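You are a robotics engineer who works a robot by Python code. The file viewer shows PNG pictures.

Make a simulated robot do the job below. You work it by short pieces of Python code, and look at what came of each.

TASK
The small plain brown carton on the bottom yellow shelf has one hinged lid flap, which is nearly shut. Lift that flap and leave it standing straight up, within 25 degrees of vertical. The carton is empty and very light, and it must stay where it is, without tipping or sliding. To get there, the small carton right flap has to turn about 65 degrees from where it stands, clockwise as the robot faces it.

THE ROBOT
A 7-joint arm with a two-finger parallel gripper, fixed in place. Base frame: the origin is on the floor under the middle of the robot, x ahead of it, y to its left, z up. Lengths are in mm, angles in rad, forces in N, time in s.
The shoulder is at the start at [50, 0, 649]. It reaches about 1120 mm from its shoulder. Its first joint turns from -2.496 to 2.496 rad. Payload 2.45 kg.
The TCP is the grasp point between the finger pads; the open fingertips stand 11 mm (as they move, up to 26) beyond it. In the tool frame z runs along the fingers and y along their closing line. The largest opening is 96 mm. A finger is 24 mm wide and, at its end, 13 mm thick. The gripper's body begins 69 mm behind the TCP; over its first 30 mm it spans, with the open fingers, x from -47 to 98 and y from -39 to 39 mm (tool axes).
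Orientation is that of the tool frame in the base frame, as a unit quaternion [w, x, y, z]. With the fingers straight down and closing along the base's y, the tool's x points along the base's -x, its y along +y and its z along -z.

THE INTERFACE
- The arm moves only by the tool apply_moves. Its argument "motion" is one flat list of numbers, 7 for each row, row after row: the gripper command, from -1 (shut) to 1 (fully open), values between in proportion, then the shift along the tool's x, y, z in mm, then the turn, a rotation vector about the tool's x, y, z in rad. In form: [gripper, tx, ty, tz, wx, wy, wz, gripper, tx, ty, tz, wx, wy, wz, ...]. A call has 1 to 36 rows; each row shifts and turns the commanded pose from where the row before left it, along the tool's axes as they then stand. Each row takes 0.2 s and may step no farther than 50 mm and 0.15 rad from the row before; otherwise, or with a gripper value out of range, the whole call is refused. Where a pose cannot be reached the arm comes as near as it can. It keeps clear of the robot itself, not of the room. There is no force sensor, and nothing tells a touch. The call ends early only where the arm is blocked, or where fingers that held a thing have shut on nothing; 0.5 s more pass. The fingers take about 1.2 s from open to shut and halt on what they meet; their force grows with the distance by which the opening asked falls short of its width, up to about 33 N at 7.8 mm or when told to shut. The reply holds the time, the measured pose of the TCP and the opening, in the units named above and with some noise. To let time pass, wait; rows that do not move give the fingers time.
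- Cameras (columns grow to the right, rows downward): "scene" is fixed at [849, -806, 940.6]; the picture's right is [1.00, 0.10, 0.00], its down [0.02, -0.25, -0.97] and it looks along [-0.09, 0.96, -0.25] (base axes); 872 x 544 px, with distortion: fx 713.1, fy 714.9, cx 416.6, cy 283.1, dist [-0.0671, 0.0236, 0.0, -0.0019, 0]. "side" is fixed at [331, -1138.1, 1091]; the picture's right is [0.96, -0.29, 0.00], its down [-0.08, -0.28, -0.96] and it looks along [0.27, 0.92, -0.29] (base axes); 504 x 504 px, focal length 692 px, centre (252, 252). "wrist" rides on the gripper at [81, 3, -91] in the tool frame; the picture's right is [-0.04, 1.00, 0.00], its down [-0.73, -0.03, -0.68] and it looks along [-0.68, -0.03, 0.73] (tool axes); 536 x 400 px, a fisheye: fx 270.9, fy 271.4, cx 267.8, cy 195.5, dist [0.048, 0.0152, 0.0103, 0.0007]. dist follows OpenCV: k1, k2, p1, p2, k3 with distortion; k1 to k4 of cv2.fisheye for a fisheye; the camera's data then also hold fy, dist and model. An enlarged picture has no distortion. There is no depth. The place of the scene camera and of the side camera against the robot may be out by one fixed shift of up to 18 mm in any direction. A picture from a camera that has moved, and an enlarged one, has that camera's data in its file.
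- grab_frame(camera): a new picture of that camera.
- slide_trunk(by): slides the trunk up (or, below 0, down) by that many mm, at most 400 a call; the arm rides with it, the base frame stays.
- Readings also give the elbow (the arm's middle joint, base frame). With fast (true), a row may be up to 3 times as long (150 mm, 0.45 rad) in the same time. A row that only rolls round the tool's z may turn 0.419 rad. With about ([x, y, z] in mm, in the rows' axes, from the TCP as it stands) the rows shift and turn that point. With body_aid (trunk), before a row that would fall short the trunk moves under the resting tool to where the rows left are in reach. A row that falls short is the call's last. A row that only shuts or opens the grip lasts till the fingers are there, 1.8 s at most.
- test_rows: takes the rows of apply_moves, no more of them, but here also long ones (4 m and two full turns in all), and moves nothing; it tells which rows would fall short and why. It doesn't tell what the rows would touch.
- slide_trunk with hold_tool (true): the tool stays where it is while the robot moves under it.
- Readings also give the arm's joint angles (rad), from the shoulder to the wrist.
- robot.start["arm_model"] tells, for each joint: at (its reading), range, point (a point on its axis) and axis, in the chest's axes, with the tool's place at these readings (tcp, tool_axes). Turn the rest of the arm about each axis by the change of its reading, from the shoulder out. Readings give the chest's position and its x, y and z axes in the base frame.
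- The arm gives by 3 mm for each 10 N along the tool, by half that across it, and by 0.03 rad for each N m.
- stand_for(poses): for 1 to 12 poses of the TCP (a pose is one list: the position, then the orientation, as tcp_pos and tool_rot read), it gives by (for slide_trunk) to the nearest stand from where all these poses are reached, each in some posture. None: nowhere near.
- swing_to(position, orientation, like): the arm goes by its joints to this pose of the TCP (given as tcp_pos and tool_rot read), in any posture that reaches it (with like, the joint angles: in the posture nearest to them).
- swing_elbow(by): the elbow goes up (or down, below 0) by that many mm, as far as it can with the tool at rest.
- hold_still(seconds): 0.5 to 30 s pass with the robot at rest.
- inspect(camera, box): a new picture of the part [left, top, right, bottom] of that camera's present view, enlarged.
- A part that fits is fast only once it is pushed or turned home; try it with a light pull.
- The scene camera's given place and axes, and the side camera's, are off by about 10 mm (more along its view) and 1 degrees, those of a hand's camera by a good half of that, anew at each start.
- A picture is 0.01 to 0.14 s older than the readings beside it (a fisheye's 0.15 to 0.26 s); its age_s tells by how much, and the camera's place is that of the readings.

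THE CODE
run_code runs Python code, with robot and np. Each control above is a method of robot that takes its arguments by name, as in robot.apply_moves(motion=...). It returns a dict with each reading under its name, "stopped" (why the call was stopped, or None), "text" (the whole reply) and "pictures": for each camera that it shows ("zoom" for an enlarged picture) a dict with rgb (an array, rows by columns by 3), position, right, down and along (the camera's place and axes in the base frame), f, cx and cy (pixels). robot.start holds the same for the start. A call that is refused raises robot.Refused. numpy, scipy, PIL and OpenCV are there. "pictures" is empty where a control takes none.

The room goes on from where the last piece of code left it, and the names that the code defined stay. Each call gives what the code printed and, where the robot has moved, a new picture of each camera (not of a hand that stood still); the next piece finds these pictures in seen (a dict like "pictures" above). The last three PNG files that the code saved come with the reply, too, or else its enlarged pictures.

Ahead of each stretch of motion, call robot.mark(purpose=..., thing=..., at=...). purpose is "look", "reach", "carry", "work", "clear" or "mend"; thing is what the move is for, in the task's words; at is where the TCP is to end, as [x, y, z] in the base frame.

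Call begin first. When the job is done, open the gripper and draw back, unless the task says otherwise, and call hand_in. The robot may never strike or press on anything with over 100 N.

Request:
begin()

```text
The code runs in /workdir/runs/start0.
t: 0.0
tcp_pos: [574.4, 11.0, 781.4]
tool_rot: [0.0, -0.001, 1.0, -0.001]
finger_gap: 96.0
joint angles: [-0.129, 0.159, 0.094, 0.335, -0.173, 0.44, 0.086]
elbow: [363.7, -7.4, 1136.0]
trunk travel left (down, up): [-309.0, 331.0]
chest position: [-0.2, 0.7, 732.7]
chest axes: [[1.0, 0.0004, 0.0], [-0.0004, 1.0, -0.0001], [0.0, 0.0001, 1.0]]
at 0 s; pictures: scene, wrist, side
```

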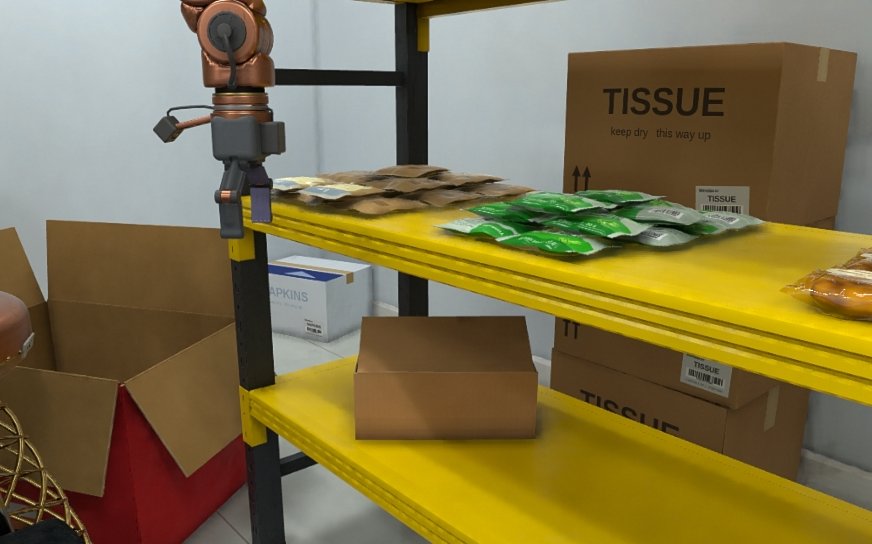

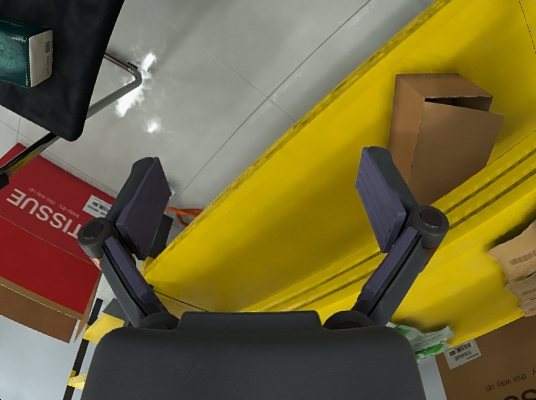

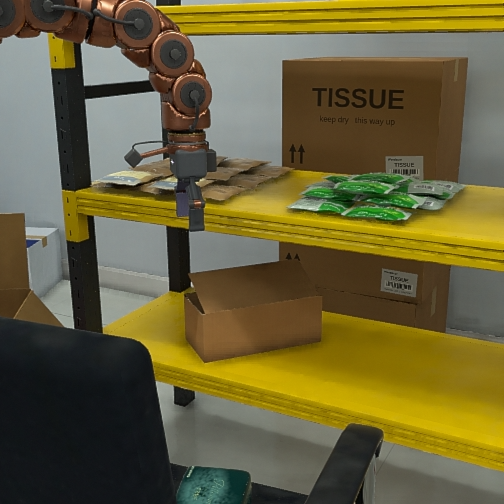

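```python
print(robot.start.keys())
for k,v in robot.start.items():
    if k!='pictures': print(k, v)
for k,v in robot.start['pictures'].items():
    print(k,{a:b for a,b in v.items() if a!='rgb'})
from PIL import Image
z1=robot.inspect(camera='scene',box=[330,290,570,460])['pictures']['zoom']
z2=robot.inspect(camera='side',box=[170,235,340,380])['pictures']['zoom']
z3=robot.inspect(camera='wrist',box=[370,55,520,215])['pictures']['zoom']
for i,z in enumerate([z1,z2,z3]):
    print(z['rgb'].shape,{a:b for a,b in z.items() if a!='rgb'})
    Image.fromarray(z['rgb']).save(f'z{i+1}.png')
```

```text
dict_keys(['stopped', 'text', 't', 'tcp_pos', 'tool_rot', 'finger_gap', 'joint angles', 'elbow', 'trunk travel left (down, up)', 'chest position', 'chest axes', 'pictures', 'arm_model'])
stopped None
text t: 0.0
tcp_pos: [574.4, 11.0, 781.4]
tool_rot: [0.0, -0.001, 1.0, -0.001]
finger_gap: 96.0
joint angles: [-0.129, 0.159, 0.094, 0.335, -0.173, 0.44, 0.086]
elbow: [363.7, -7.4, 1136.0]
trunk travel left (down, up): [-309.0, 331.0]
chest position: [-0.2, 0.7, 732.7]
chest axes: [[1.0, 0.0004, 0.0], [-0.0004, 1.0, -0.0001], [0.0, 0.0001, 1.0]]
t 0.0
tcp_pos [574.4, 11.0, 781.4]
tool_rot [0.0, -0.001, 1.0, -0.001]
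finger_gap 96.0
joint angles [-0.129, 0.159, 0.094, 0.335, -0.173, 0.44, 0.086]
elbow [363.7, -7.4, 1136.0]
trunk travel left (down, up) [-309.0, 331.0]
chest position [-0.2, 0.7, 732.7]
chest axes [[1.0, 0.0004, 0.0], [-0.0004, 1.0, -0.0001], [0.0, 0.0001, 1.0]]
arm_model {'at': [-0.13003, 0.15917, 0.09407, 0.33475, -0.17209, 0.44052, 0.08517], 'range': [[-2.46091, 2.46091], [-0.41888, 0.64577], [-0.62832, 0.62832], [-0.29671, 0.64577], [-2.86234, 2.86234], [-0.68068, 0.68068], [-3.00197, 3.00197]], 'point': [[50.0, -0.1, -84.9], [82.5, 4.2, 135.1], [146.8, 6.0, 258.6], [364.2, -8.6, 399.8], [431.5, -2.8, 382.6], [574.3, 9.5, 260.0], [574.3, 9.5, 200.0]], 'axis': [[0.0, 0.0001, -1.0], [-0.3889, 2.9747, 0.0003], [1.7615, 0.2304, -0.9187], [-0.1687, 3.9408, 0.6647], [0.9656, 0.0829, -0.2466], [-0.2566, 2.989, 0.0005], [0.0, 0.0002, -1.0]], 'slides': [False, False, False, False, False, False, False], 'tcp': [574.3, 9.5, 48.4], 'tool_axes': [[-1.0, -0.0004, 0.0], [-0.0004, 1.0, 0.0002], [0.0, 0.0002, -1.0]]}
scene {'position': array([ 849. , -806. ,  940.6]), 'right': array([0.9953, 0.0969, 0.    ]), 'down': array([ 0.0242, -0.248 , -0.9685]), 'along': array([-0.0939,  0.9639, -0.2492]), 'f': 713.1, 'cx': 416.6, 'cy': 283.1, 'fy': 714.9, 'dist': array([-0.0671,  0.0236,  0.    , -0.0019,  0.    ]), 'model': 'radial', 'age_s': 0.076}
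wrist {'position': array([491.7,  12.7, 873.4]), 'right': array([ 0.0406,  0.9991, -0.0011]), 'down': array([ 0.7339, -0.0291,  0.6786]), 'along': array([ 0.678 , -0.0285, -0.7345]), 'f': 270.9, 'cx': 267.8, 'cy': 195.5, 'fy': 271.4, 'dist': array([0.048 , 0.0152, 0.0103, 0.0007]), 'model': 'fisheye', 'age_s': 0.243}
side {'position': array([  331. , -1138.1,  1091. ]), 'right': array([ 0.9582, -0.286 ,  0.    ]), 'down': array([-0.0822, -0.2755, -0.9578]), 'along': array([ 0.2739,  0.9178, -0.2875]), 'f': 692.4, 'cx': 252.0, 'cy': 252.0, 'age_s': 0.07}
(545, 872, 3) {'position': array([ 849. , -806. ,  940.6]), 'right': array([0.9953, 0.0969, 0.    ]), 'down': array([ 0.0242, -0.248 , -0.9685]), 'along': array([-0.0939,  0.9639, -0.2492]), 'f': 2272.6, 'cx': 327.8, 'cy': -21.9, 'age_s': 0.076}
(504, 504, 3) {'position': array([  331. , -1138.1,  1091. ]), 'right': array([ 0.9582, -0.286 ,  0.    ]), 'down': array([-0.0822, -0.2755, -0.9578]), 'along': array([ 0.2739,  0.9178, -0.2875]), 'f': 2052.7, 'cx': 243.1, 'cy': 87.5, 'age_s': 0.07}
(536, 536, 3) {'position': array([491.7,  12.7, 873.4]), 'right': array([ 0.0406,  0.9991, -0.0011]), 'down': array([ 0.7339, -0.0291,  0.6786]), 'along': array([ 0.678 , -0.0285, -0.7345]), 'f': 566.1, 'cx': -223.2, 'cy': 452.1, 'age_s': 0.243}
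at 0 s; pictures: z1.png, z2.png, z3.png
```

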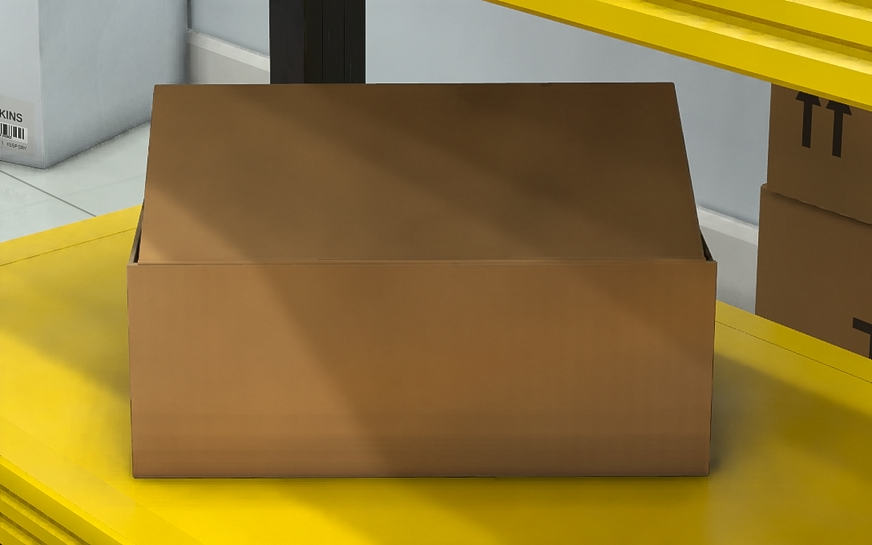

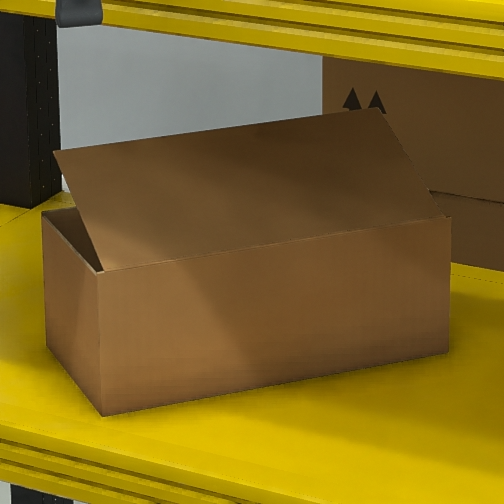

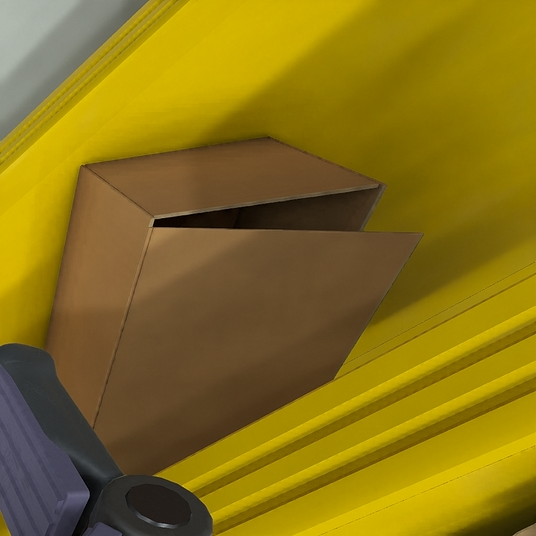

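```python
import cv2
def ray(c,u,v):
    if c.get('model')=='fisheye':
        K=np.array([[c['f'],0,c['cx']],[0,c['fy'],c['cy']],[0,0,1]])
        x,y=cv2.fisheye.undistortPoints(np.array([[[u,v]]],float),K,np.array(c['dist'],float))[0,0]
    elif c.get('model')=='radial':
        K=np.array([[c['f'],0,c['cx']],[0,c['fy'],c['cy']],[0,0,1]])
        x,y=cv2.undistortPoints(np.array([[[u,v]]],float),K,np.array(c['dist'],float))[0,0]
    else:
        x=(u-c['cx'])/c['f'];y=(v-c['cy'])/c.get('fy',c['f'])
    d=x*c['right']+y*c['down']+c['along']
    return np.array(c['position'],float),d/np.linalg.norm(d)
def proj(c,P):
    P=np.atleast_2d(P).astype(float)-c['position']
    Q=np.stack([P@c['right'],P@c['down'],P@c['along']],1)
    K=np.array([[c['f'],0,c['cx']],[0,c.get('fy',c['f']),c['cy']],[0,0,1]])
    if c.get('model')=='fisheye':
        return cv2.fisheye.projectPoints(Q[None],np.zeros(3),np.zeros(3),K,np.array(c['dist'],float))[0][0]
    if c.get('model')=='radial':
        return cv2.projectPoints(Q,np.zeros(3),np.zeros(3),K,np.array(c['dist'],float))[0][:,0]
    return np.stack([Q[:,0]/Q[:,2]*K[0,0]+K[0,2],Q[:,1]/Q[:,2]*K[1,1]+K[1,2]],1)
def tri(obs):
    A=np.zeros((3,3));b=np.zeros(3);R=[ray(*o) for o in obs]
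    for p,d in R:
        M=np.eye(3)-np.outer(d,d);A+=M;b+=M@p
    X=np.linalg.solve(A,b)
    return X,[round(float(np.linalg.norm(np.cross(X-p,d))),1) for p,d in R]
np.set_printoptions(precision=3,suppress=True,linewidth=150)
pts={'A':[(z1,128,264),(z2,98,272),(z3,153,217)],
'B':[(z1,716,261),(z2,451,217)],
'C':[(z1,133,477),(z2,103,416),(z3,81,165)],
'D':[(z1,709,475),(z2,448,352)],
'E':[(z2,41,212),(z3,385,184)],
'F':[(z2,46,346),(z3,270,137)],
'G':[(z1,154,85),(z2,53,151),(z3,423,233)],
'H':[(z1,674,82),(z2,377,107)]}
for k,o in pts.items():
    print(k,*tri(o), *(tri(o[:2]) if len(o)>2 else []))
S0=robot.start['pictures']
for k in S0:
    im=Image.fromarray(S0[k]['rgb']);im.resize((im.width*2,im.height*2),Image.LANCZOS).save(k+'0.png')
```

```text
A [637.249 245.908 518.45 ] [8.6, 7.4, 7.5] [639.757 279.562 507.916] [2.9, 2.9]
B [942.682 318.348 506.145] [3.1, 3.1]
C [638.549 245.902 402.527] [7.5, 6.6, 5.5] [640.51  275.133 390.097] [3.2, 3.2]
D [943.663 316.813 386.197] [4.1, 4.1]
E [610.303 348.464 538.146] [0.0, 0.0]
F [615.13  363.617 418.11 ] [1.2, 1.2]
G [630.393 362.859 574.475] [9.6, 9.5, 9.9] [632.502 406.946 564.781] [2.5, 2.5]
H [925.572 449.959 562.575] [2.9, 2.9]
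at 0 s; pictures: scene0.png, wrist0.png, side0.png
```

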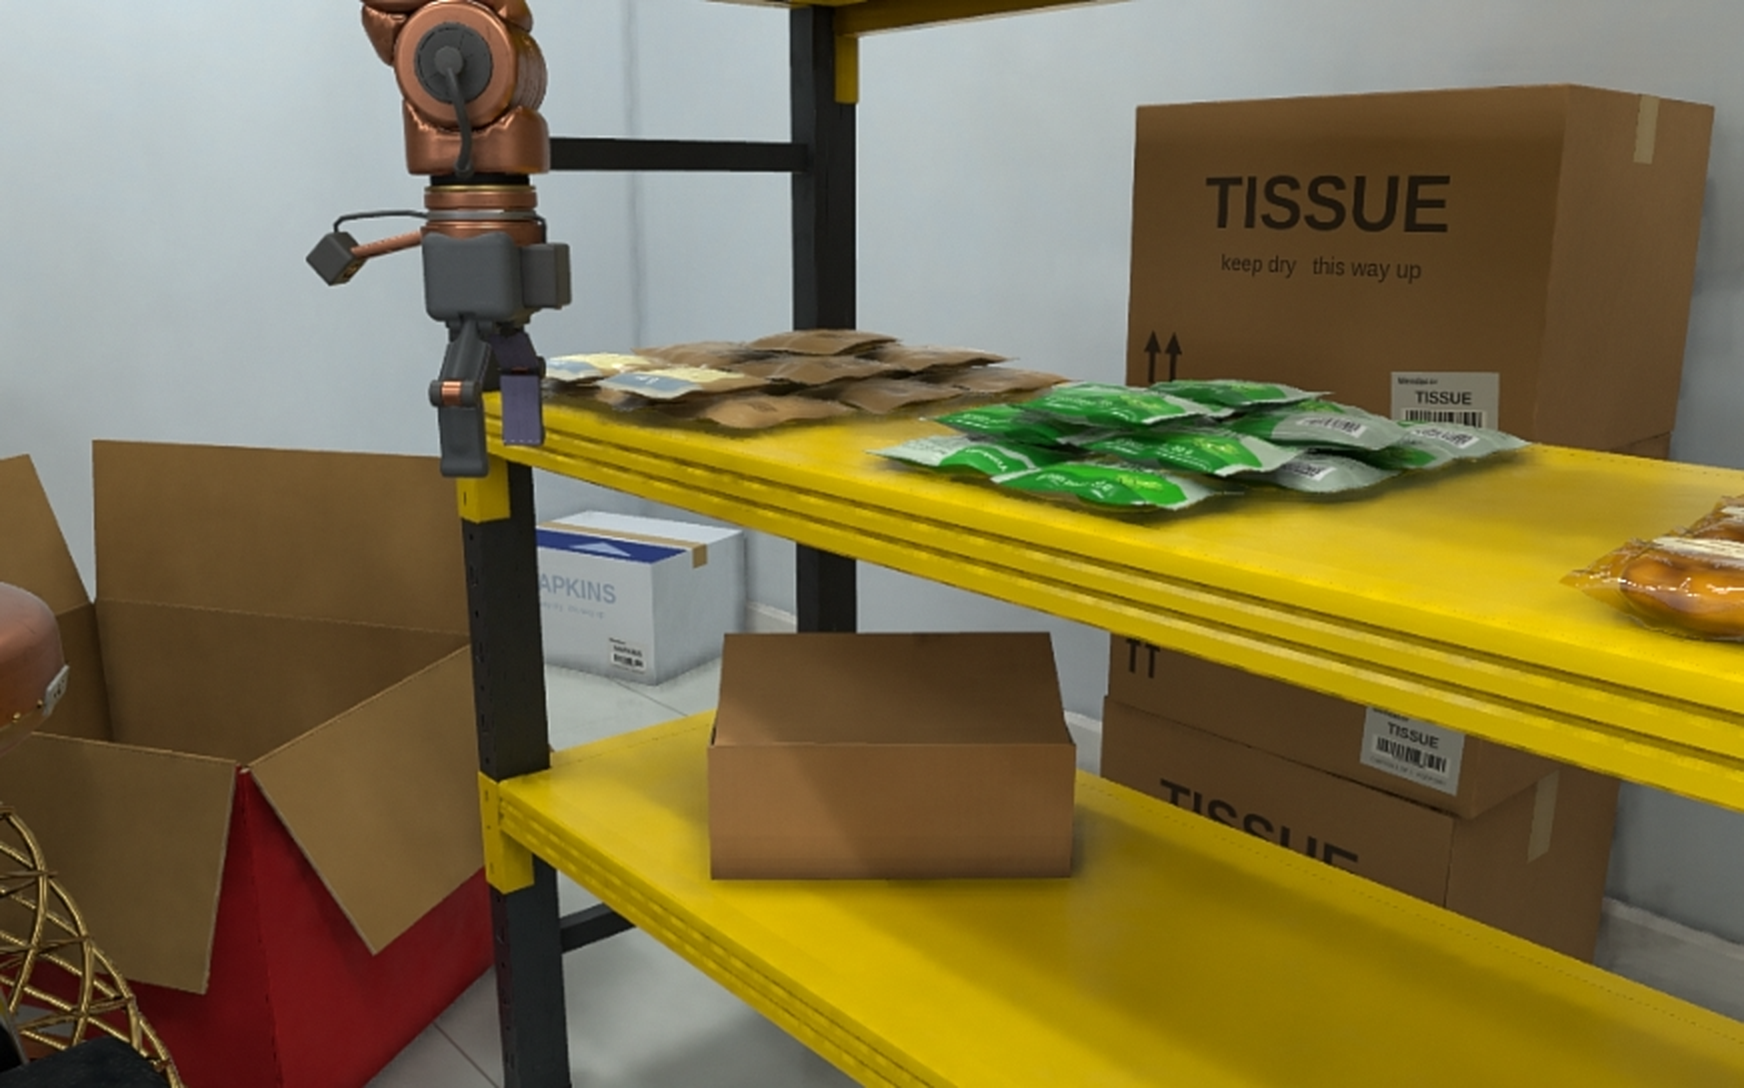

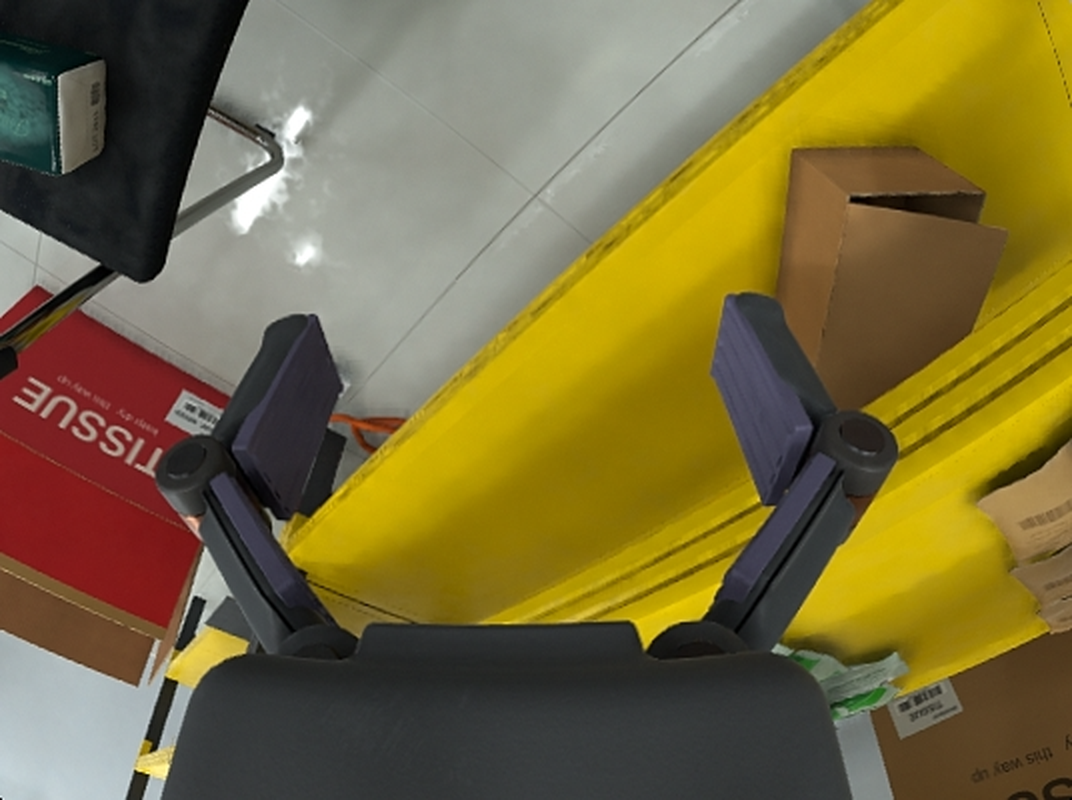

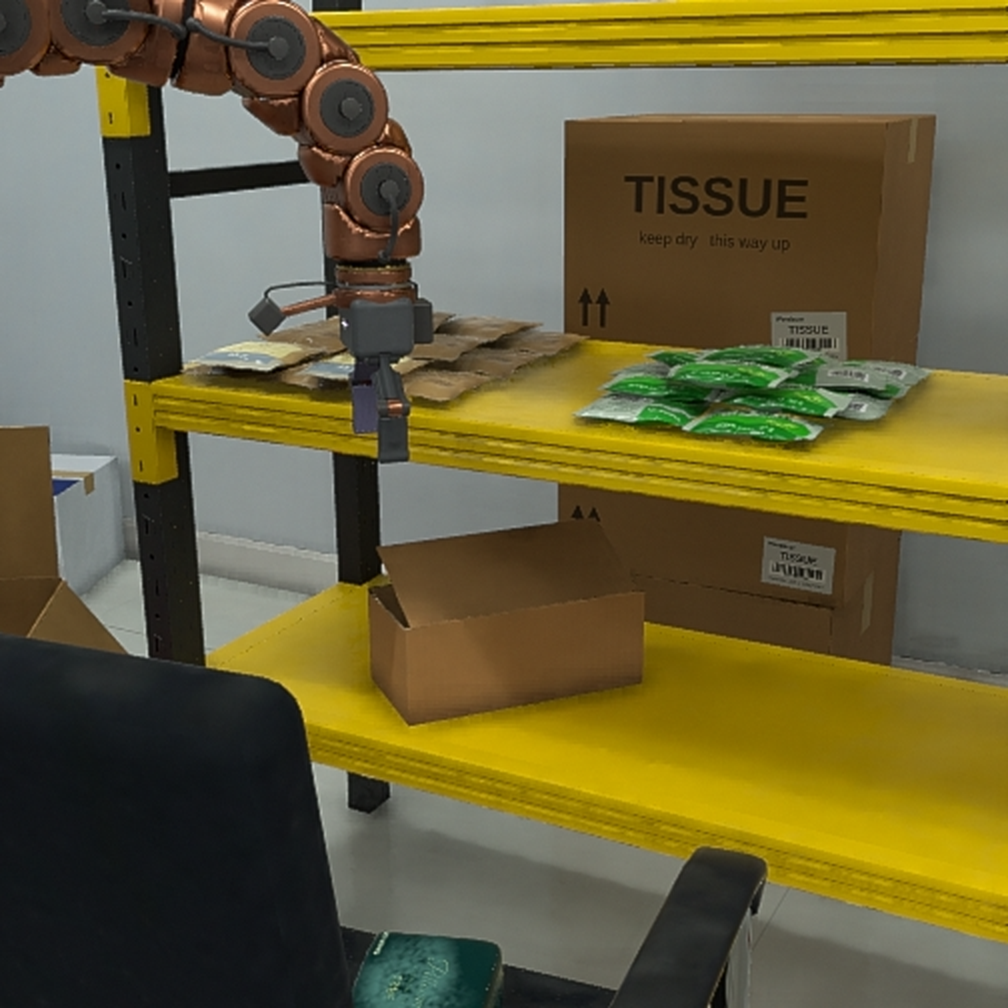

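```python
g1=robot.inspect(camera='scene',box=[150,110,350,250])['pictures']['zoom']
g2=robot.inspect(camera='side',box=[140,145,235,240])['pictures']['zoom']
g3=robot.inspect(camera='wrist',box=[90,130,440,290])['pictures']['zoom']
for i,z in enumerate([g1,g2,g3]):
    print(z['rgb'].shape,z['f'],z['cx'],z['cy'])
    im=Image.fromarray(z['rgb']);im.resize((im.width*2,im.height*2),Image.LANCZOS).save(f'g{i+1}.png')
    T=np.array(robot.start['tcp_pos'])
    for sy in (-61,-48,48,61):
        print(sy,proj(z,[T+[-12,sy,-11],T+[12,sy,-11]]).ravel()*2)
```

```text
(545, 872, 3) 2744.6 1082.4 671.9
-61 [ 706.602 1140.302  867.243 1143.732]
-48 [ 737.675 1121.615  895.913 1124.94 ]
48 [ 940.445  999.671 1082.936 1002.35 ]
61 [ 964.752  985.053 1105.348  987.658]
(504, 504, 3) 3673.2 594.2 567.7
-61 [ 618.941 1060.791  767.709 1048.728]
-48 [ 601.345 1038.992  748.698 1027.174]
48 [481.769 890.853 619.448 880.634]
61 [466.856 872.378 603.321 862.349]
(536, 536, 3) 352.1 273.2 244.6
-61 [211.306 398.296 254.645 496.305]
-48 [283.481 395.895 318.62  494.438]
48 [830.007 377.718 801.65  480.341]
61 [905.902 375.193 868.53  478.39 ]
at 0 s; pictures: g1.png, g2.png, g3.png
```

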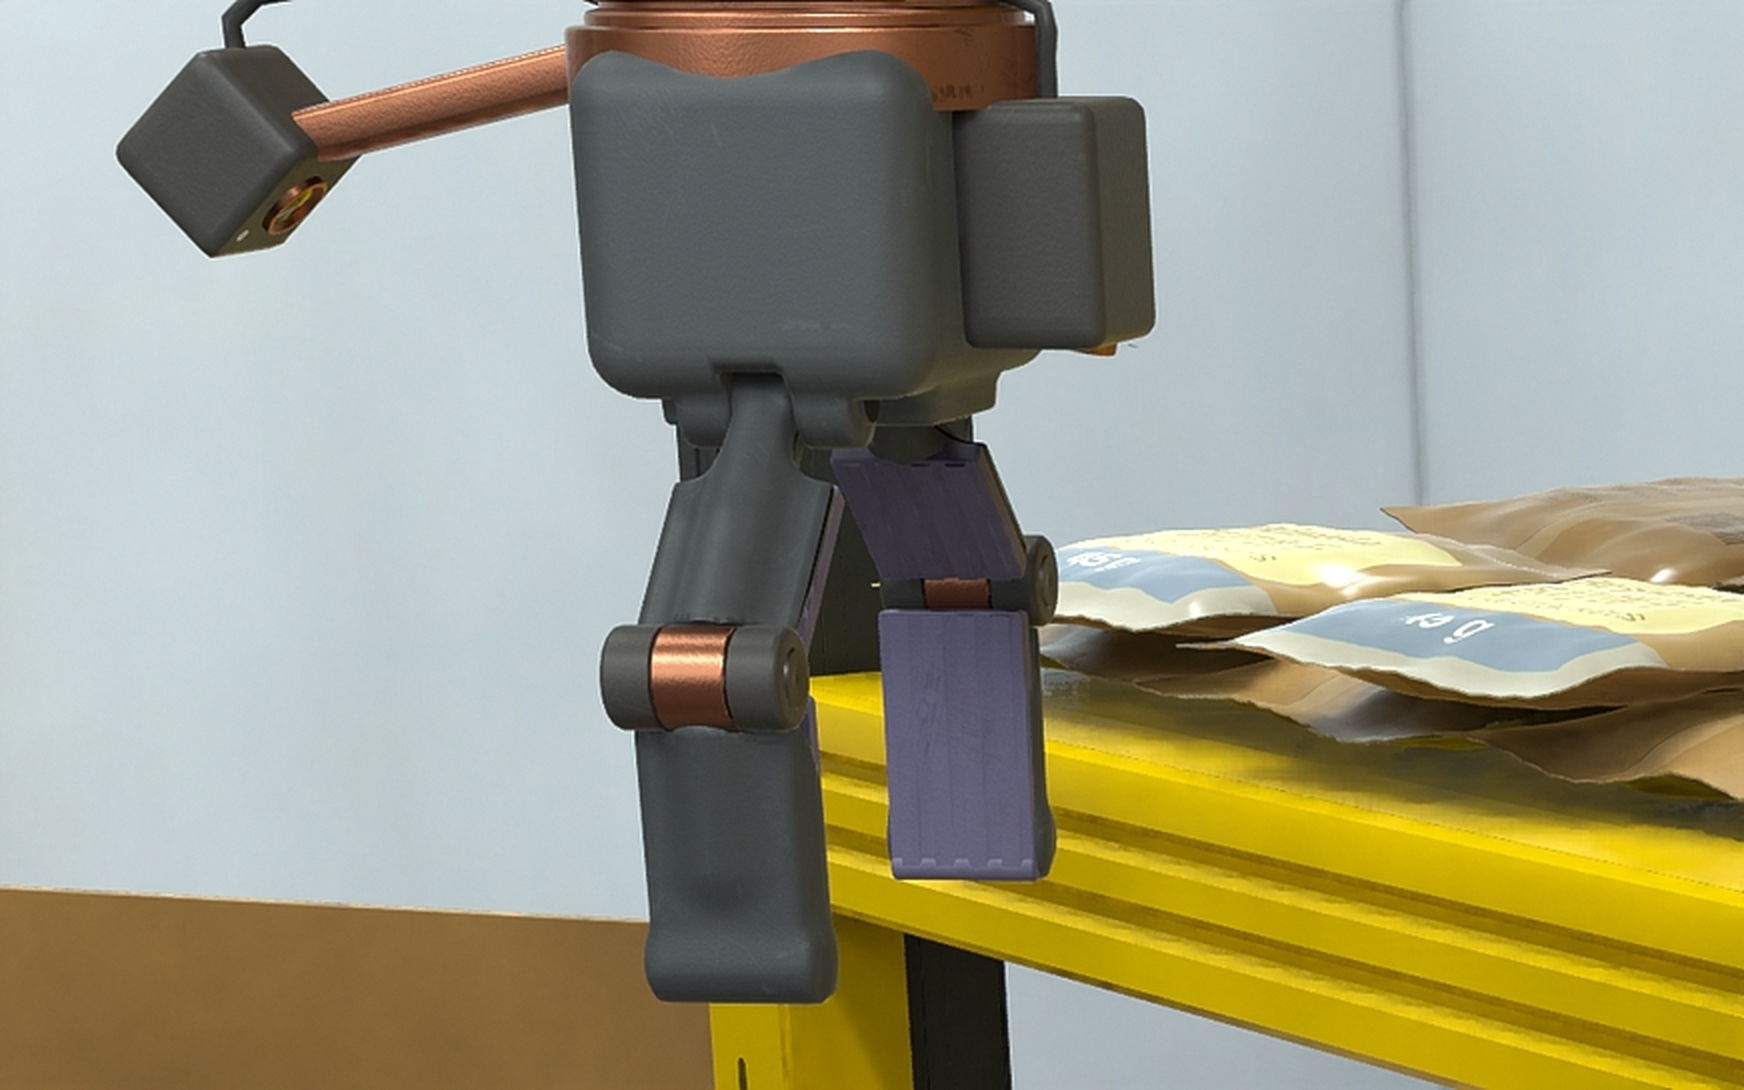

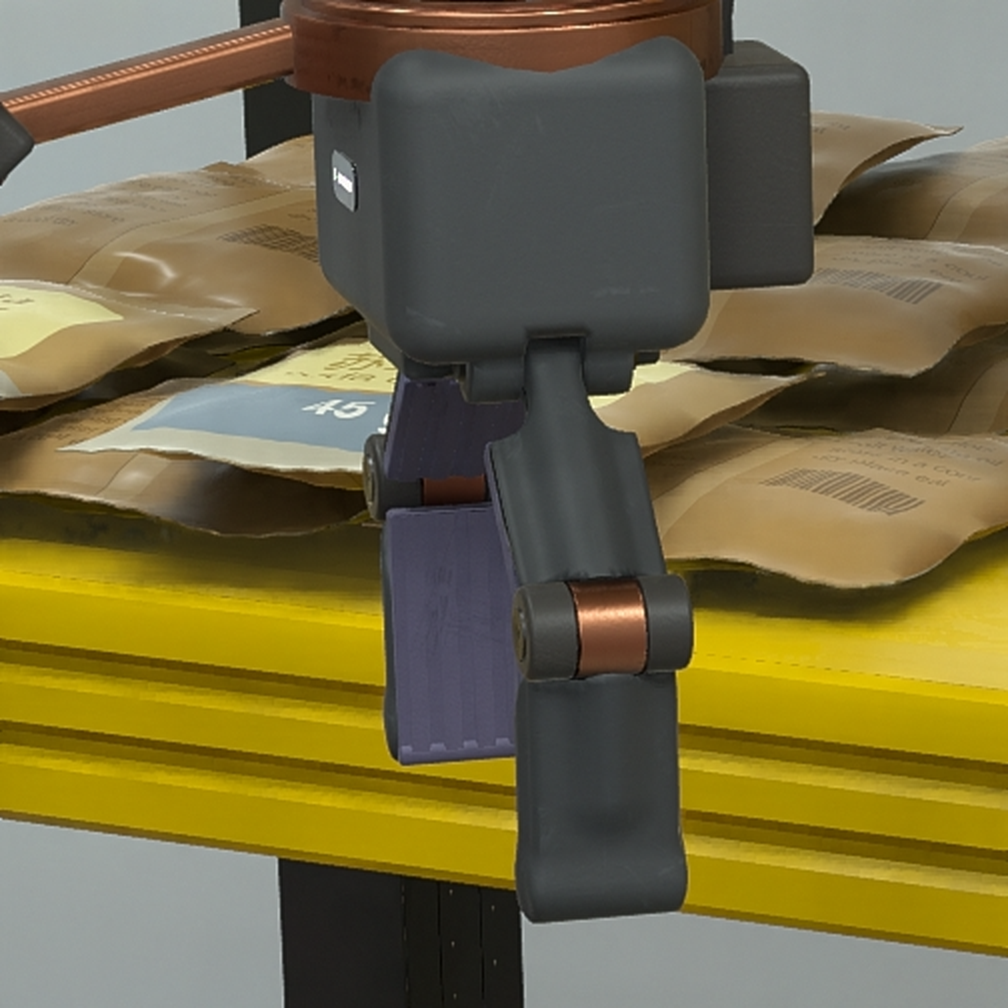

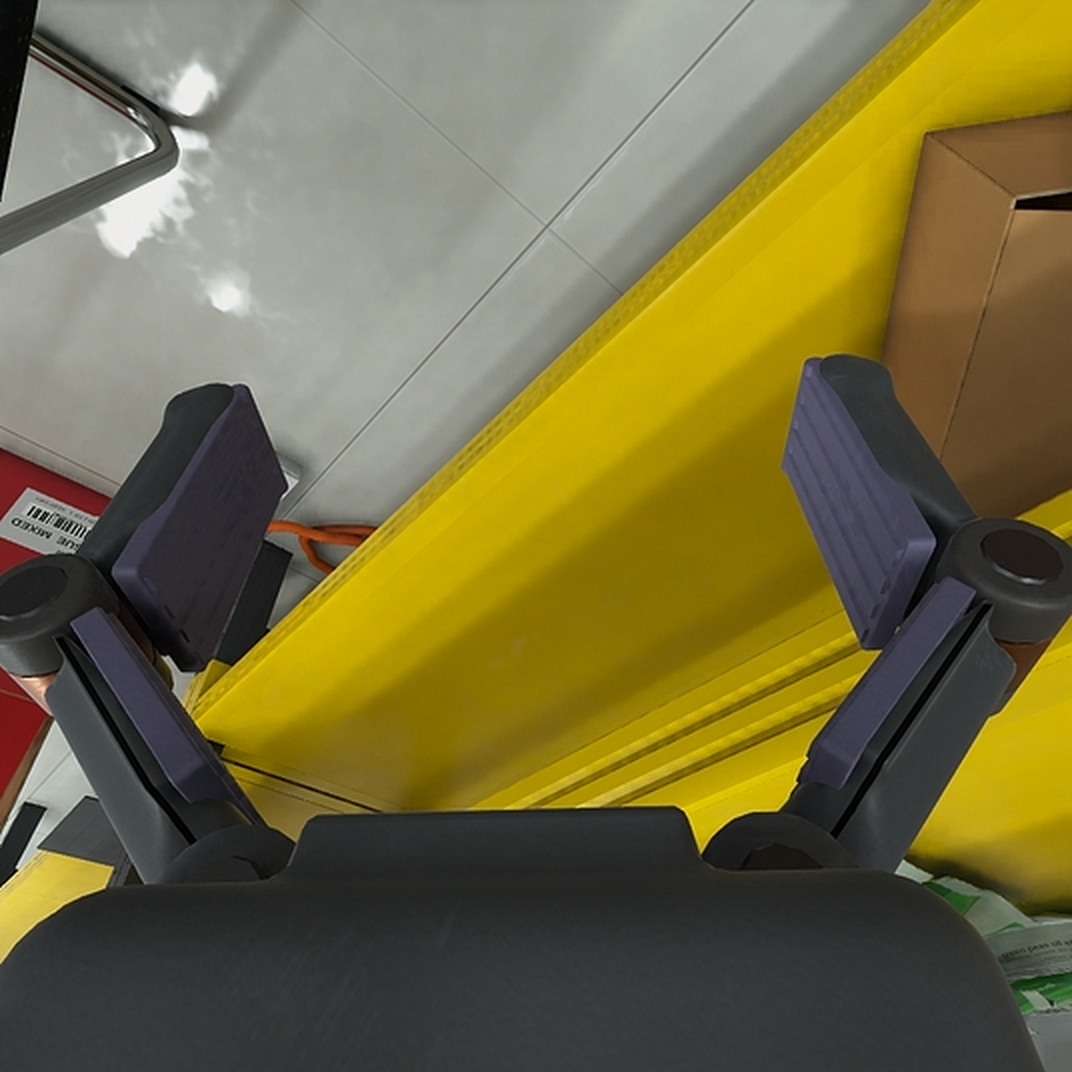

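```python
h1=robot.inspect(camera='scene',box=[200,170,520,470])['pictures']['zoom']
h2=robot.inspect(camera='side',box=[30,170,250,390])['pictures']['zoom']
h3=robot.inspect(camera='wrist',box=[300,0,536,300])['pictures']['zoom']
for i,z in enumerate([h1,h2,h3]):
    print(z['rgb'].shape,z['f'],z['cx'],z['cy'])
    im=Image.fromarray(z['rgb']);im.resize((im.width*2,im.height*2),Image.LANCZOS).save(f'h{i+1}.png')
```

```text
(545, 872, 3) 1288.4 539.1 205.0
(504, 504, 3) 1586.1 508.6 187.9
(536, 536, 3) 308.4 -1.9 365.2
at 0 s; pictures: h1.png, h2.png, h3.png
```

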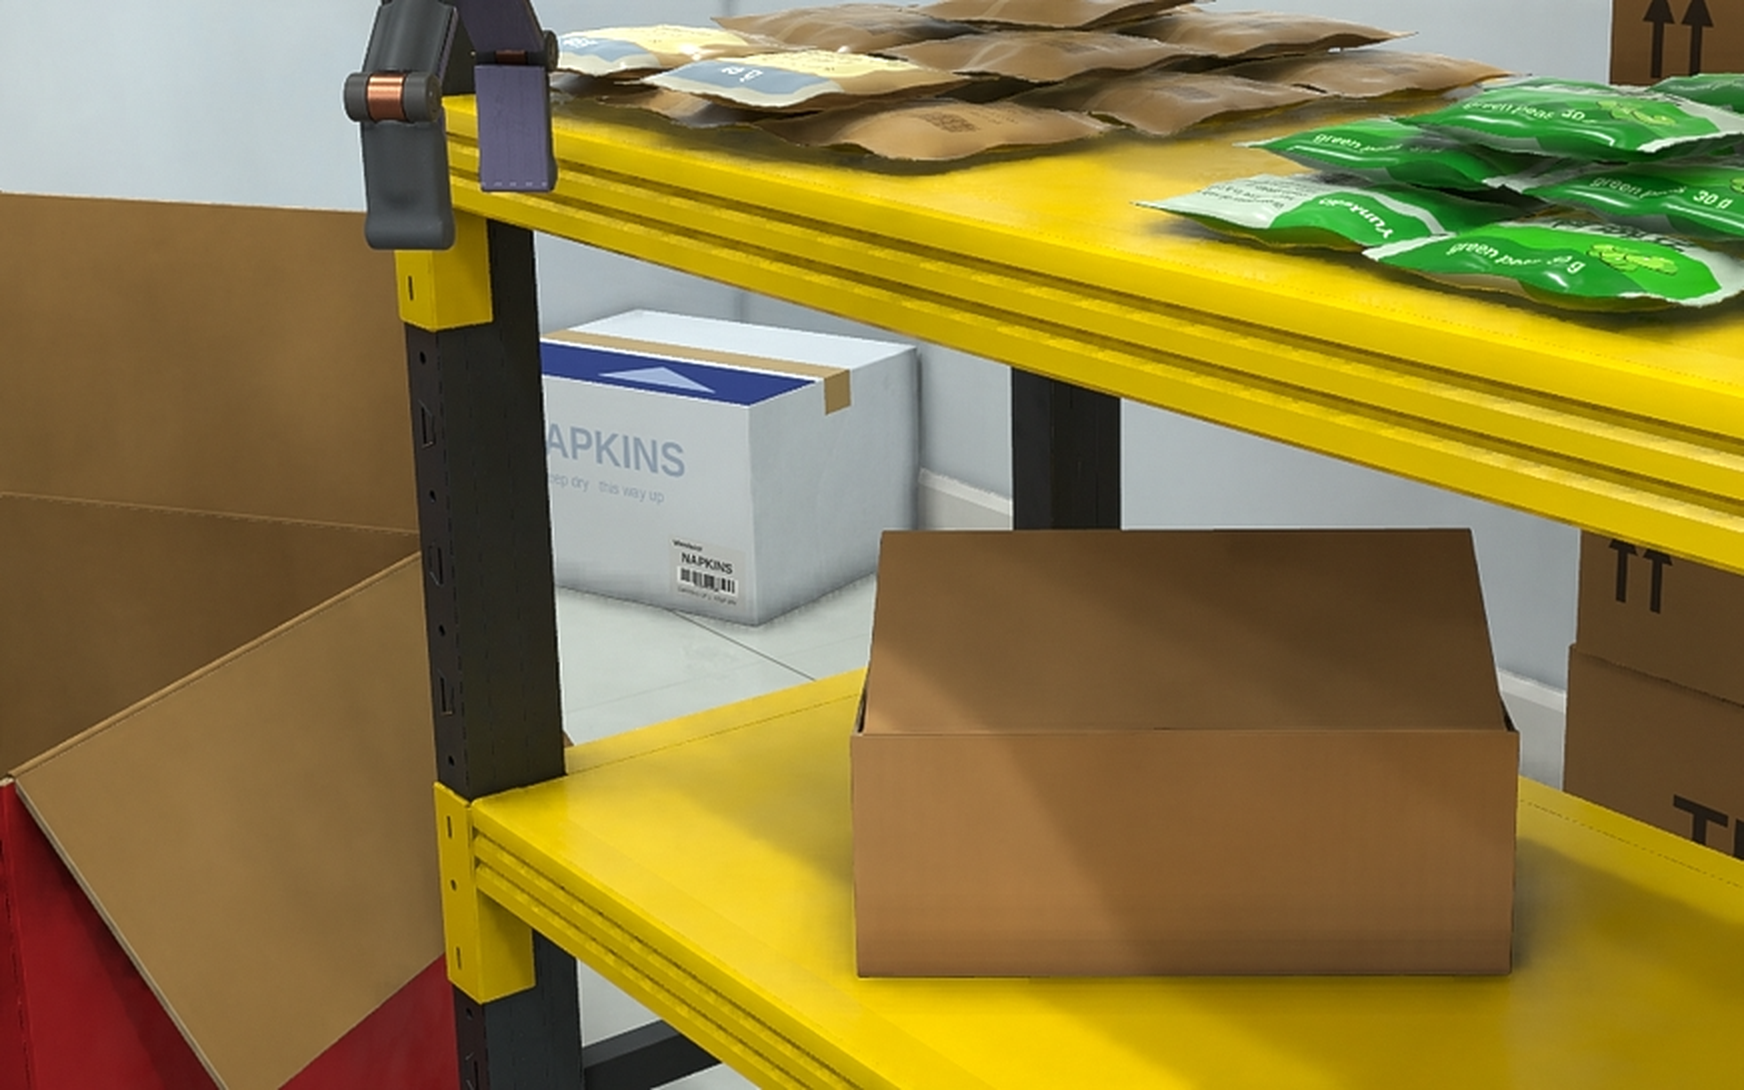

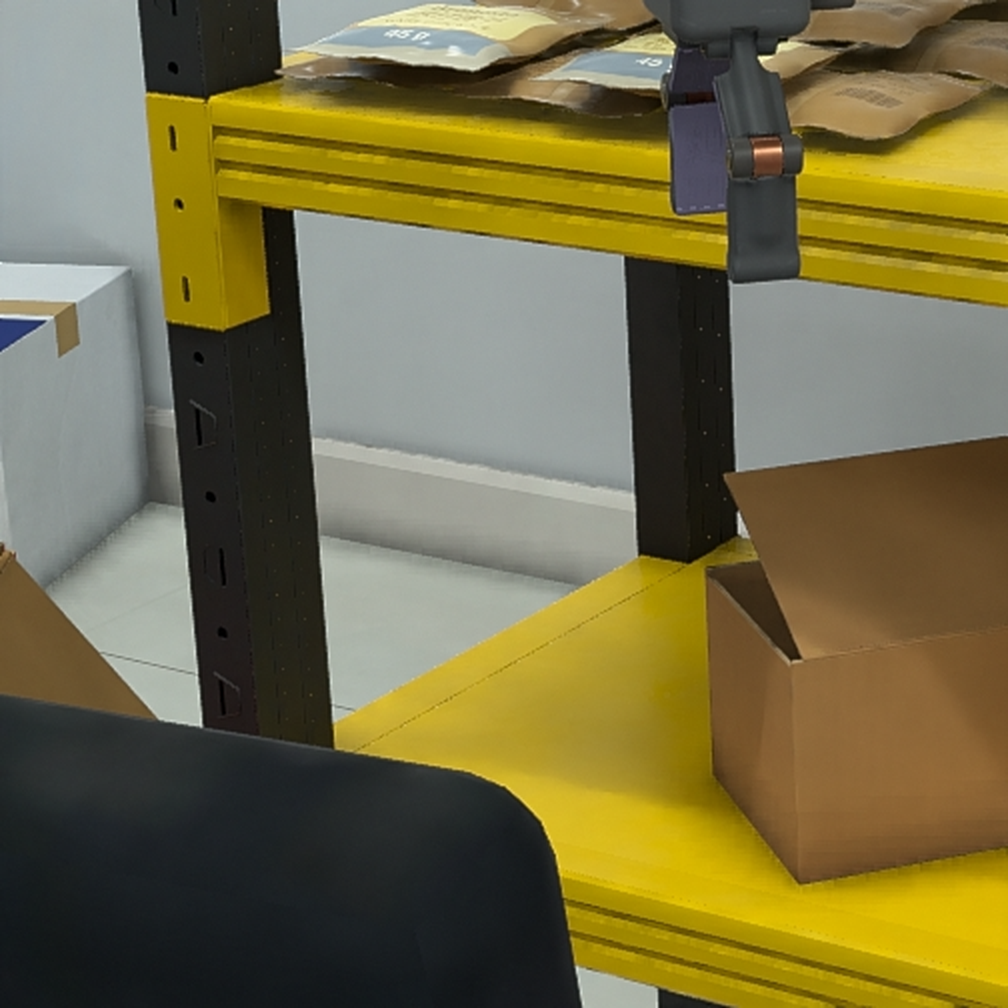

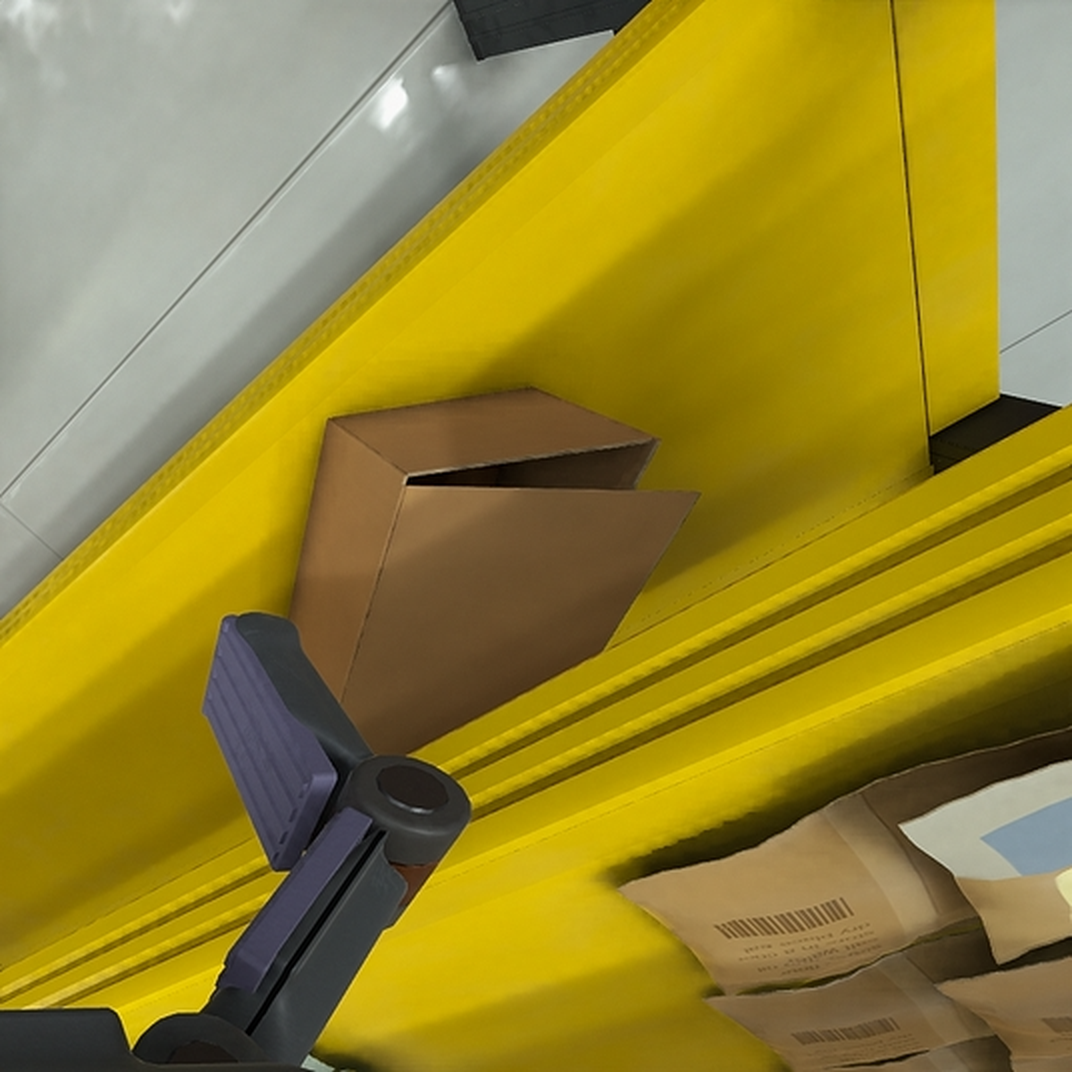

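```python
from scipy.optimize import least_squares
from scipy.spatial.transform import Rotation as Rot
def Rq(q): return Rot.from_quat([q[1],q[2],q[3],q[0]]).as_matrix()
T0=np.array([574.3,10.6,781.3]);R0=Rq(robot.start['tool_rot'])
for c in (z1,g1,h1,S0['scene']): c['cam']='scene'
for c in (z2,g2,h2,S0['side']): c['cam']='side'
for c in (z3,g3,h3,S0['wrist']): c['cam']='wrist'
def fix(c,x):
    i={'scene':0,'side':6,'wrist':12}[c['cam']]
    M=np.stack([c['right'],c['down'],c['along']],1)
    d=dict(c);d['position']=c['position']+M@x[i:i+3]+(x[18:21] if i<12 else 0)
    M2=M@Rot.from_rotvec(x[i+3:i+6]/1000).as_matrix()
    d['right'],d['down'],d['along']=M2.T
    return d
def box(x,ang=None):
    cx,cy,z0,yaw,L,W,H,a,fl,ins,hy,hz=x[21:33]
    if ang is not None:a=ang
    yaw=np.radians(yaw);a=np.radians(a)
    u=np.array([np.cos(yaw),np.sin(yaw),0]);v=np.array([-u[1],u[0],0]);w=np.array([0,0,1.])
    C=np.array([cx,cy,z0]);A=C+H*w;Hn=A+hy*v+hz*w;r=np.cos(a)*v+np.sin(a)*w
    return dict(A=A,B=A+L*u,C=C,D=C+L*u,E=A+W*v,F=C+W*v,G=Hn+ins*u+fl*r,H=Hn+(L-ins)*u+fl*r,I=Hn+ins*u,J=Hn+(L-ins)*u,K=A+W*v+L*u,u=u,v=v,w=w)
bobs=[(k,*o) for k,oo in pts.items() for o in oo]+[('I',z3,152,228)]
known=[(T0+[-11.5,48.5,-11],g1,893/2,879/2,2),(T0+[11.5,48.5,-11],g1,1036/2,881/2,2),(T0+[0,-55,-10],g1,738/2,1002/2,5),
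(T0+[-11.5,48.5,-11],g2,200,382,2),(T0+[0,-55,-10],g2,603/2,917/2,5),
(T0+[-11.5,-48,-10.5],g3,245/2,386/2,2),(T0+[11.5,-48,-10.5],g3,287/2,482/2,2),(T0+[-11.5,48,-10.5],g3,809/2,360/2,2),(T0+[11.5,48,-10.5],g3,781/2,462/2,2),
(np.array([493,12,872]),g1,296/2,205/2,12)]
sc,sd,wr=S0['scene'],S0['side'],S0['wrist']
free={'brk':[(h1,433/2,331/2),(h2,224/2,331/2)],'hole1':[(h1,423/2,358/2),(h2,198/2,358/2)],'hole3':[(h1,442/2,630/2),(h2,222/2,632/2)],
'nap':[(h1,916/2,346/2),(h2,131/2,267/2)],'tis1':[(sc,1136/2,106/2),(sd,565/2,121/2)],'tis2':[(sc,1714/2,106/2),(sd,936/2,115/2)],
'bar':[(h1,950/2,122/2),(h2,868/2,96/2),(h3,785/2,917/2)],'backc':[(h2,640/2,556/2),(h3,1000/2,394/2)],'backp':[(h2,690/2,563/2),(h3,929/2,436/2)]}
fk=list(free)
# lines: middle beam lower front edge (0), bottom beam lower front edge (1)
lobs=[(0,h1,532/2,231/2),(0,h1,1012/2,367/2),(0,h1,1740/2,572/2),(0,sc,870,404),(0,h2,293/2,210/2),(0,h2,625/2,256/2),(0,sd,502,270),(0,h3,410/2,751/2),(0,h3,605/2,650/2),(0,h3,1060/2,408/2),
(1,h1,533/2,928/2),(1,h1,780/2,1088/2),(1,h2,580/2,968/2),(1,sd,502,471),(1,h3,650/2,2/2),(1,h3,62/2,562/2),(1,g3,622/2,292/2),(1,g3,330/2,573/2)]
def line(x,i):
    th=np.radians(x[33]);d=np.array([np.cos(th),np.sin(th),0]);n=np.array([-d[1],d[0],0])
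    return n*x[34]+[0,0,x[35+i]],d
def res(x,parts=False):
    r=[]
    for i in (0,6): r+=list(x[i:i+3]/[6,6,12])+list(x[i+3:i+6]/11)
    r+=list(x[12:15]/[3.5,3.5,6])+list(x[15:18]/7)+list(x[18:21]/9)
    r+=[(x[30]-5)/3,(x[31]-3)/2,(x[32]-0)/2]
    n0=len(r);b=box(x);cache={}
    def F(c):
        if id(c) not in cache: cache[id(c)]=fix(c,x)
        return cache[id(c)]
    for k,c,u,v in bobs: r+=list((proj(F(c),b[k])[0]-[u,v])/1.2)
    for P,c,u,v,s in known: r+=list((proj(F(c),P)[0]-[u,v])/s)
    for j,k in enumerate(fk):
        for c,u,v in free[k]: r+=list((proj(F(c),x[37+3*j:40+3*j])[0]-[u,v])/1.2)
    for i,c,u,v in lobs:
        p,d=ray(F(c),u,v);q,e=line(x,i);n=np.cross(e,q-p);n/=np.linalg.norm(n)
        r.append(n@d*c['f']/1.5)
    return np.array(r)
x0=np.r_[np.zeros(21),640,260,390,8,300,140,118,25,138,5,3,0,-50,640,720,340,np.concatenate([tri(free[k])[0] for k in fk])]
s=least_squares(res,x0,loss='soft_l1');X=s.x
sd_=np.sqrt(np.diag(np.linalg.inv(s.jac.T@s.jac)))
print(X[:21]);print(X[21:37]);print(sd_[21:37]);print(s.fun.round(1))
for j,k in enumerate(fk):print(k,X[37+3*j:40+3*j])
for k,v in box(X).items():print(k,v)
```

```text
[ -1.556   2.867  11.375   2.336  -2.867   3.76    4.409   0.014  12.177  -3.485   1.574   8.037   4.588   2.681   2.939   0.098  -0.006   9.173
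   6.57    5.709 -20.005]
[646.847 258.633 380.822   5.724 294.068 140.638 116.193  24.683 132.69    5.656   1.206   0.952 -44.695 598.183 700.254 330.265]
[1.601 3.425 4.77  0.336 3.267 1.91  1.409 0.97  1.79  0.462 1.207 1.788 0.379 4.209 1.641 5.613]
[-0.3  0.5  0.9  0.2 -0.3  0.3  0.7  0.   1.  -0.3  0.1  0.7  1.3  0.8  0.5  0.  -0.   1.3  0.7  0.6 -2.2  0.2 -0.9  0.5 -0.1  0.  -0.1  0.6 -0.7
  1.   0.8  0.4  0.1 -0.4  0.7 -0.  -0.7  0.1  0.2 -0.7 -0.5 -0.4 -0.  -0.2  0.3 -0.1  0.9  0.5  0.3 -0.2 -1.6 -1.3  0.3 -0.4 -0.2 -0.  -0.1 -0.
 -0.6  0.2  0.4  0.1  0.2 -0.8  0.3  0.1 -0.6  0.   0.  -0.9  0.2  0.2 -0.1 -1.   0.6 -0.4 -0.   0.1 -0.6  0.1  0.3  0.3 -0.   1.9 -0.   0.1  0.
 -0.1  0.  -0.1 -0.   0.1 -0.   0.  -0.  -0.   0.  -0.2 -0.   0.2 -0.   0.1  0.  -0.1 -0.   0.   0.  -0.1 -0.2  0.2  0.2  0.5  0.1  0.3 -0.5  0.1
 -0.   0.5 -0.3  0.1 -0.   0.3 -0.2 -0.4 -0.2  0.4  0.2 -0.1  0.9 -0.1  0.3 -0.  -0.   3.4 -0.5 -0.3 -0.2  0.1 -0.9 -0. ]
brk [403.46  438.292 634.462]
hole1 [390.418 456.984 616.169]
hole3 [390.645 456.692 469.083]
nap [ 379.465 2065.872  256.265]
tis1 [1018.234  803.584 1015.586]
tis2 [1602.697  773.628 1016.633]
bar [693.075 271.065 765.994]
backc [656.624 747.016 379.007]
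backp [683.853 721.465 380.211]
A [646.847 258.633 497.016]
B [939.449 287.963 497.016]
C [646.847 258.633 380.822]
D [939.449 287.963 380.822]
E [632.82  398.57  497.016]
F [632.82  398.57  380.822]
G [640.33  380.363 553.378]
H [921.675 408.564 553.378]
I [652.355 260.397 497.968]
J [933.7   288.598 497.968]
K [925.422 427.899 497.016]
u [0.995 0.1   0.   ]
v [-0.1    0.995  0.   ]
w [0. 0. 1.]
at 0 s; pictures: none, as the robot has not moved
```

```python
from scipy.spatial.transform import Slerp
def qof(R):
    q=Rot.from_matrix(R).as_quat();return [q[3],q[0],q[1],q[2]]
def flap_pose(x,ang,rad=108,depth=3):
    b=box(x);a=np.radians(ang);r=np.cos(a)*b['v']+np.sin(a)*b['w']
    R=np.stack([-r,np.cross(b['u'],-r),b['u']],1)
    return b['I']+depth*b['u']+rad*r,R
def mkrows(P,R,poses,grips):
    rows=[]
    for (p,Q),g in zip(poses,grips):
        rows.append([g,*(R.T@(p-P)),*Rot.from_matrix(R.T@Q).as_rotvec()]);P,R=p,Q
    return np.array(rows)
Ppre,Rg=flap_pose(X,24.8,depth=-60)
b=box(X)
c1=T0+[-25,70,-130];c2=Ppre-85*b['u']+[0,-25,0]
N=20
def bez(t): return (1-t)**3*T0+3*t*(1-t)**2*c1+3*t*t*(1-t)*c2+t**3*Ppre
sl=Slerp([0,1],Rot.from_matrix([R0,Rg]))
ts=np.arange(1,N+1)/N
path=[(bez(t),sl(min(1,t/0.95)).as_matrix()) for t in ts]
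grips=[1-1.35*min(1,t/0.9) for t in ts]
rows=mkrows(T0,R0,path,grips)
n=np.array([0.703,0.711,0])
for (p,Q),r in zip(path,rows):
    w=p-212*Q[:,2];tip=p+26*Q[:,2];cam=p+Q@[98,0,-91]
    print(p.round(),'tip',tip.round(),round(n@tip),'wrist',w.round(),round(n@w),'cam',cam.round(),np.linalg.norm(r[1:4]).round(),np.linalg.norm(r[4:]).round(3))
arc=[flap_pose(X,a) for a in np.linspace(24.8,105,10)]
allrows=mkrows(T0,R0,path+arc,grips+[-0.35]*10)
print(robot.test_rows(motion=allrows.ravel().tolist())['text'])
print(robot.stand_for(poses=[list(p)+qof(Q) for p,Q in [path[9],path[-1],arc[0],arc[5],arc[-1]]])['text'])
```

```text
[570.  22. 762.] tip [572.  21. 736.] 417 wrist [554.  31. 973.] 412 cam [466.  21. 845.] 23.0 0.101
[566.  36. 743.] tip [570.  34. 717.] 425 wrist [533.  53. 952.] 413 cam [456.  33. 818.] 24.0 0.101
[562.  52. 725.] tip [568.  49. 699.] 434 wrist [512.  76. 929.] 414 cam [446.  46. 792.] 25.0 0.101
[557.  70. 707.] tip [566.  66. 682.] 445 wrist [491.  99. 906.] 416 cam [438.  60. 765.] 26.0 0.101
[553.  89. 689.] tip [563.  85. 666.] 456 wrist [471. 123. 882.] 418 cam [430.  76. 739.] 26.0 0.101
[549. 109. 673.] tip [561. 104. 650.] 469 wrist [451. 147. 856.] 421 cam [423.  91. 713.] 26.0 0.101
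[545. 130. 657.] tip [559. 125. 635.] 482 wrist [431. 170. 831.] 424 cam [418. 107. 689.] 27.0 0.101
[542. 151. 641.] tip [558. 146. 621.] 496 wrist [413. 193. 805.] 427 cam [413. 124. 665.] 27.0 0.101
[539. 173. 627.] tip [557. 168. 608.] 511 wrist [397. 214. 778.] 431 cam [411. 140. 642.] 26.0 0.101
[537. 195. 614.] tip [557. 190. 597.] 526 wrist [382. 235. 752.] 435 cam [410. 156. 620.] 26.0 0.101
[536. 217. 601.] tip [557. 212. 586.] 542 wrist [369. 254. 725.] 440 cam [411. 171. 600.] 25.0 0.101
[536. 238. 590.] tip [558. 233. 576.] 558 wrist [358. 271. 699.] 444 cam [413. 185. 581.] 24.0 0.101
[537. 258. 579.] tip [560. 254. 568.] 574 wrist [349. 286. 674.] 449 cam [418. 199. 564.] 23.0 0.101
[539. 277. 570.] tip [563. 274. 560.] 591 wrist [343. 299. 649.] 454 cam [424. 211. 549.] 21.0 0.101
[542. 294. 562.] tip [567. 292. 554.] 607 wrist [340. 310. 625.] 460 cam [433. 222. 536.] 20.0 0.101
[547. 310. 556.] tip [572. 309. 550.] 622 wrist [340. 318. 602.] 465 cam [444. 232. 524.] 18.0 0.101
[553. 324. 550.] tip [579. 324. 546.] 638 wrist [344. 323. 581.] 471 cam [457. 239. 515.] 16.0 0.101
[561. 336. 546.] tip [587. 337. 545.] 653 wrist [350. 325. 562.] 478 cam [472. 245. 508.] 15.0 0.101
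[571. 345. 544.] tip [597. 348. 544.] 667 wrist [360. 324. 544.] 484 cam [490. 248. 503.] 14.0 0.101
[583. 352. 543.] tip [609. 355. 543.] 680 wrist [372. 331. 543.] 497 cam [501. 254. 502.] 13.0 0.0
every row is in reach
by: 0.0
at 0 s; pictures: scene, wrist, side
```

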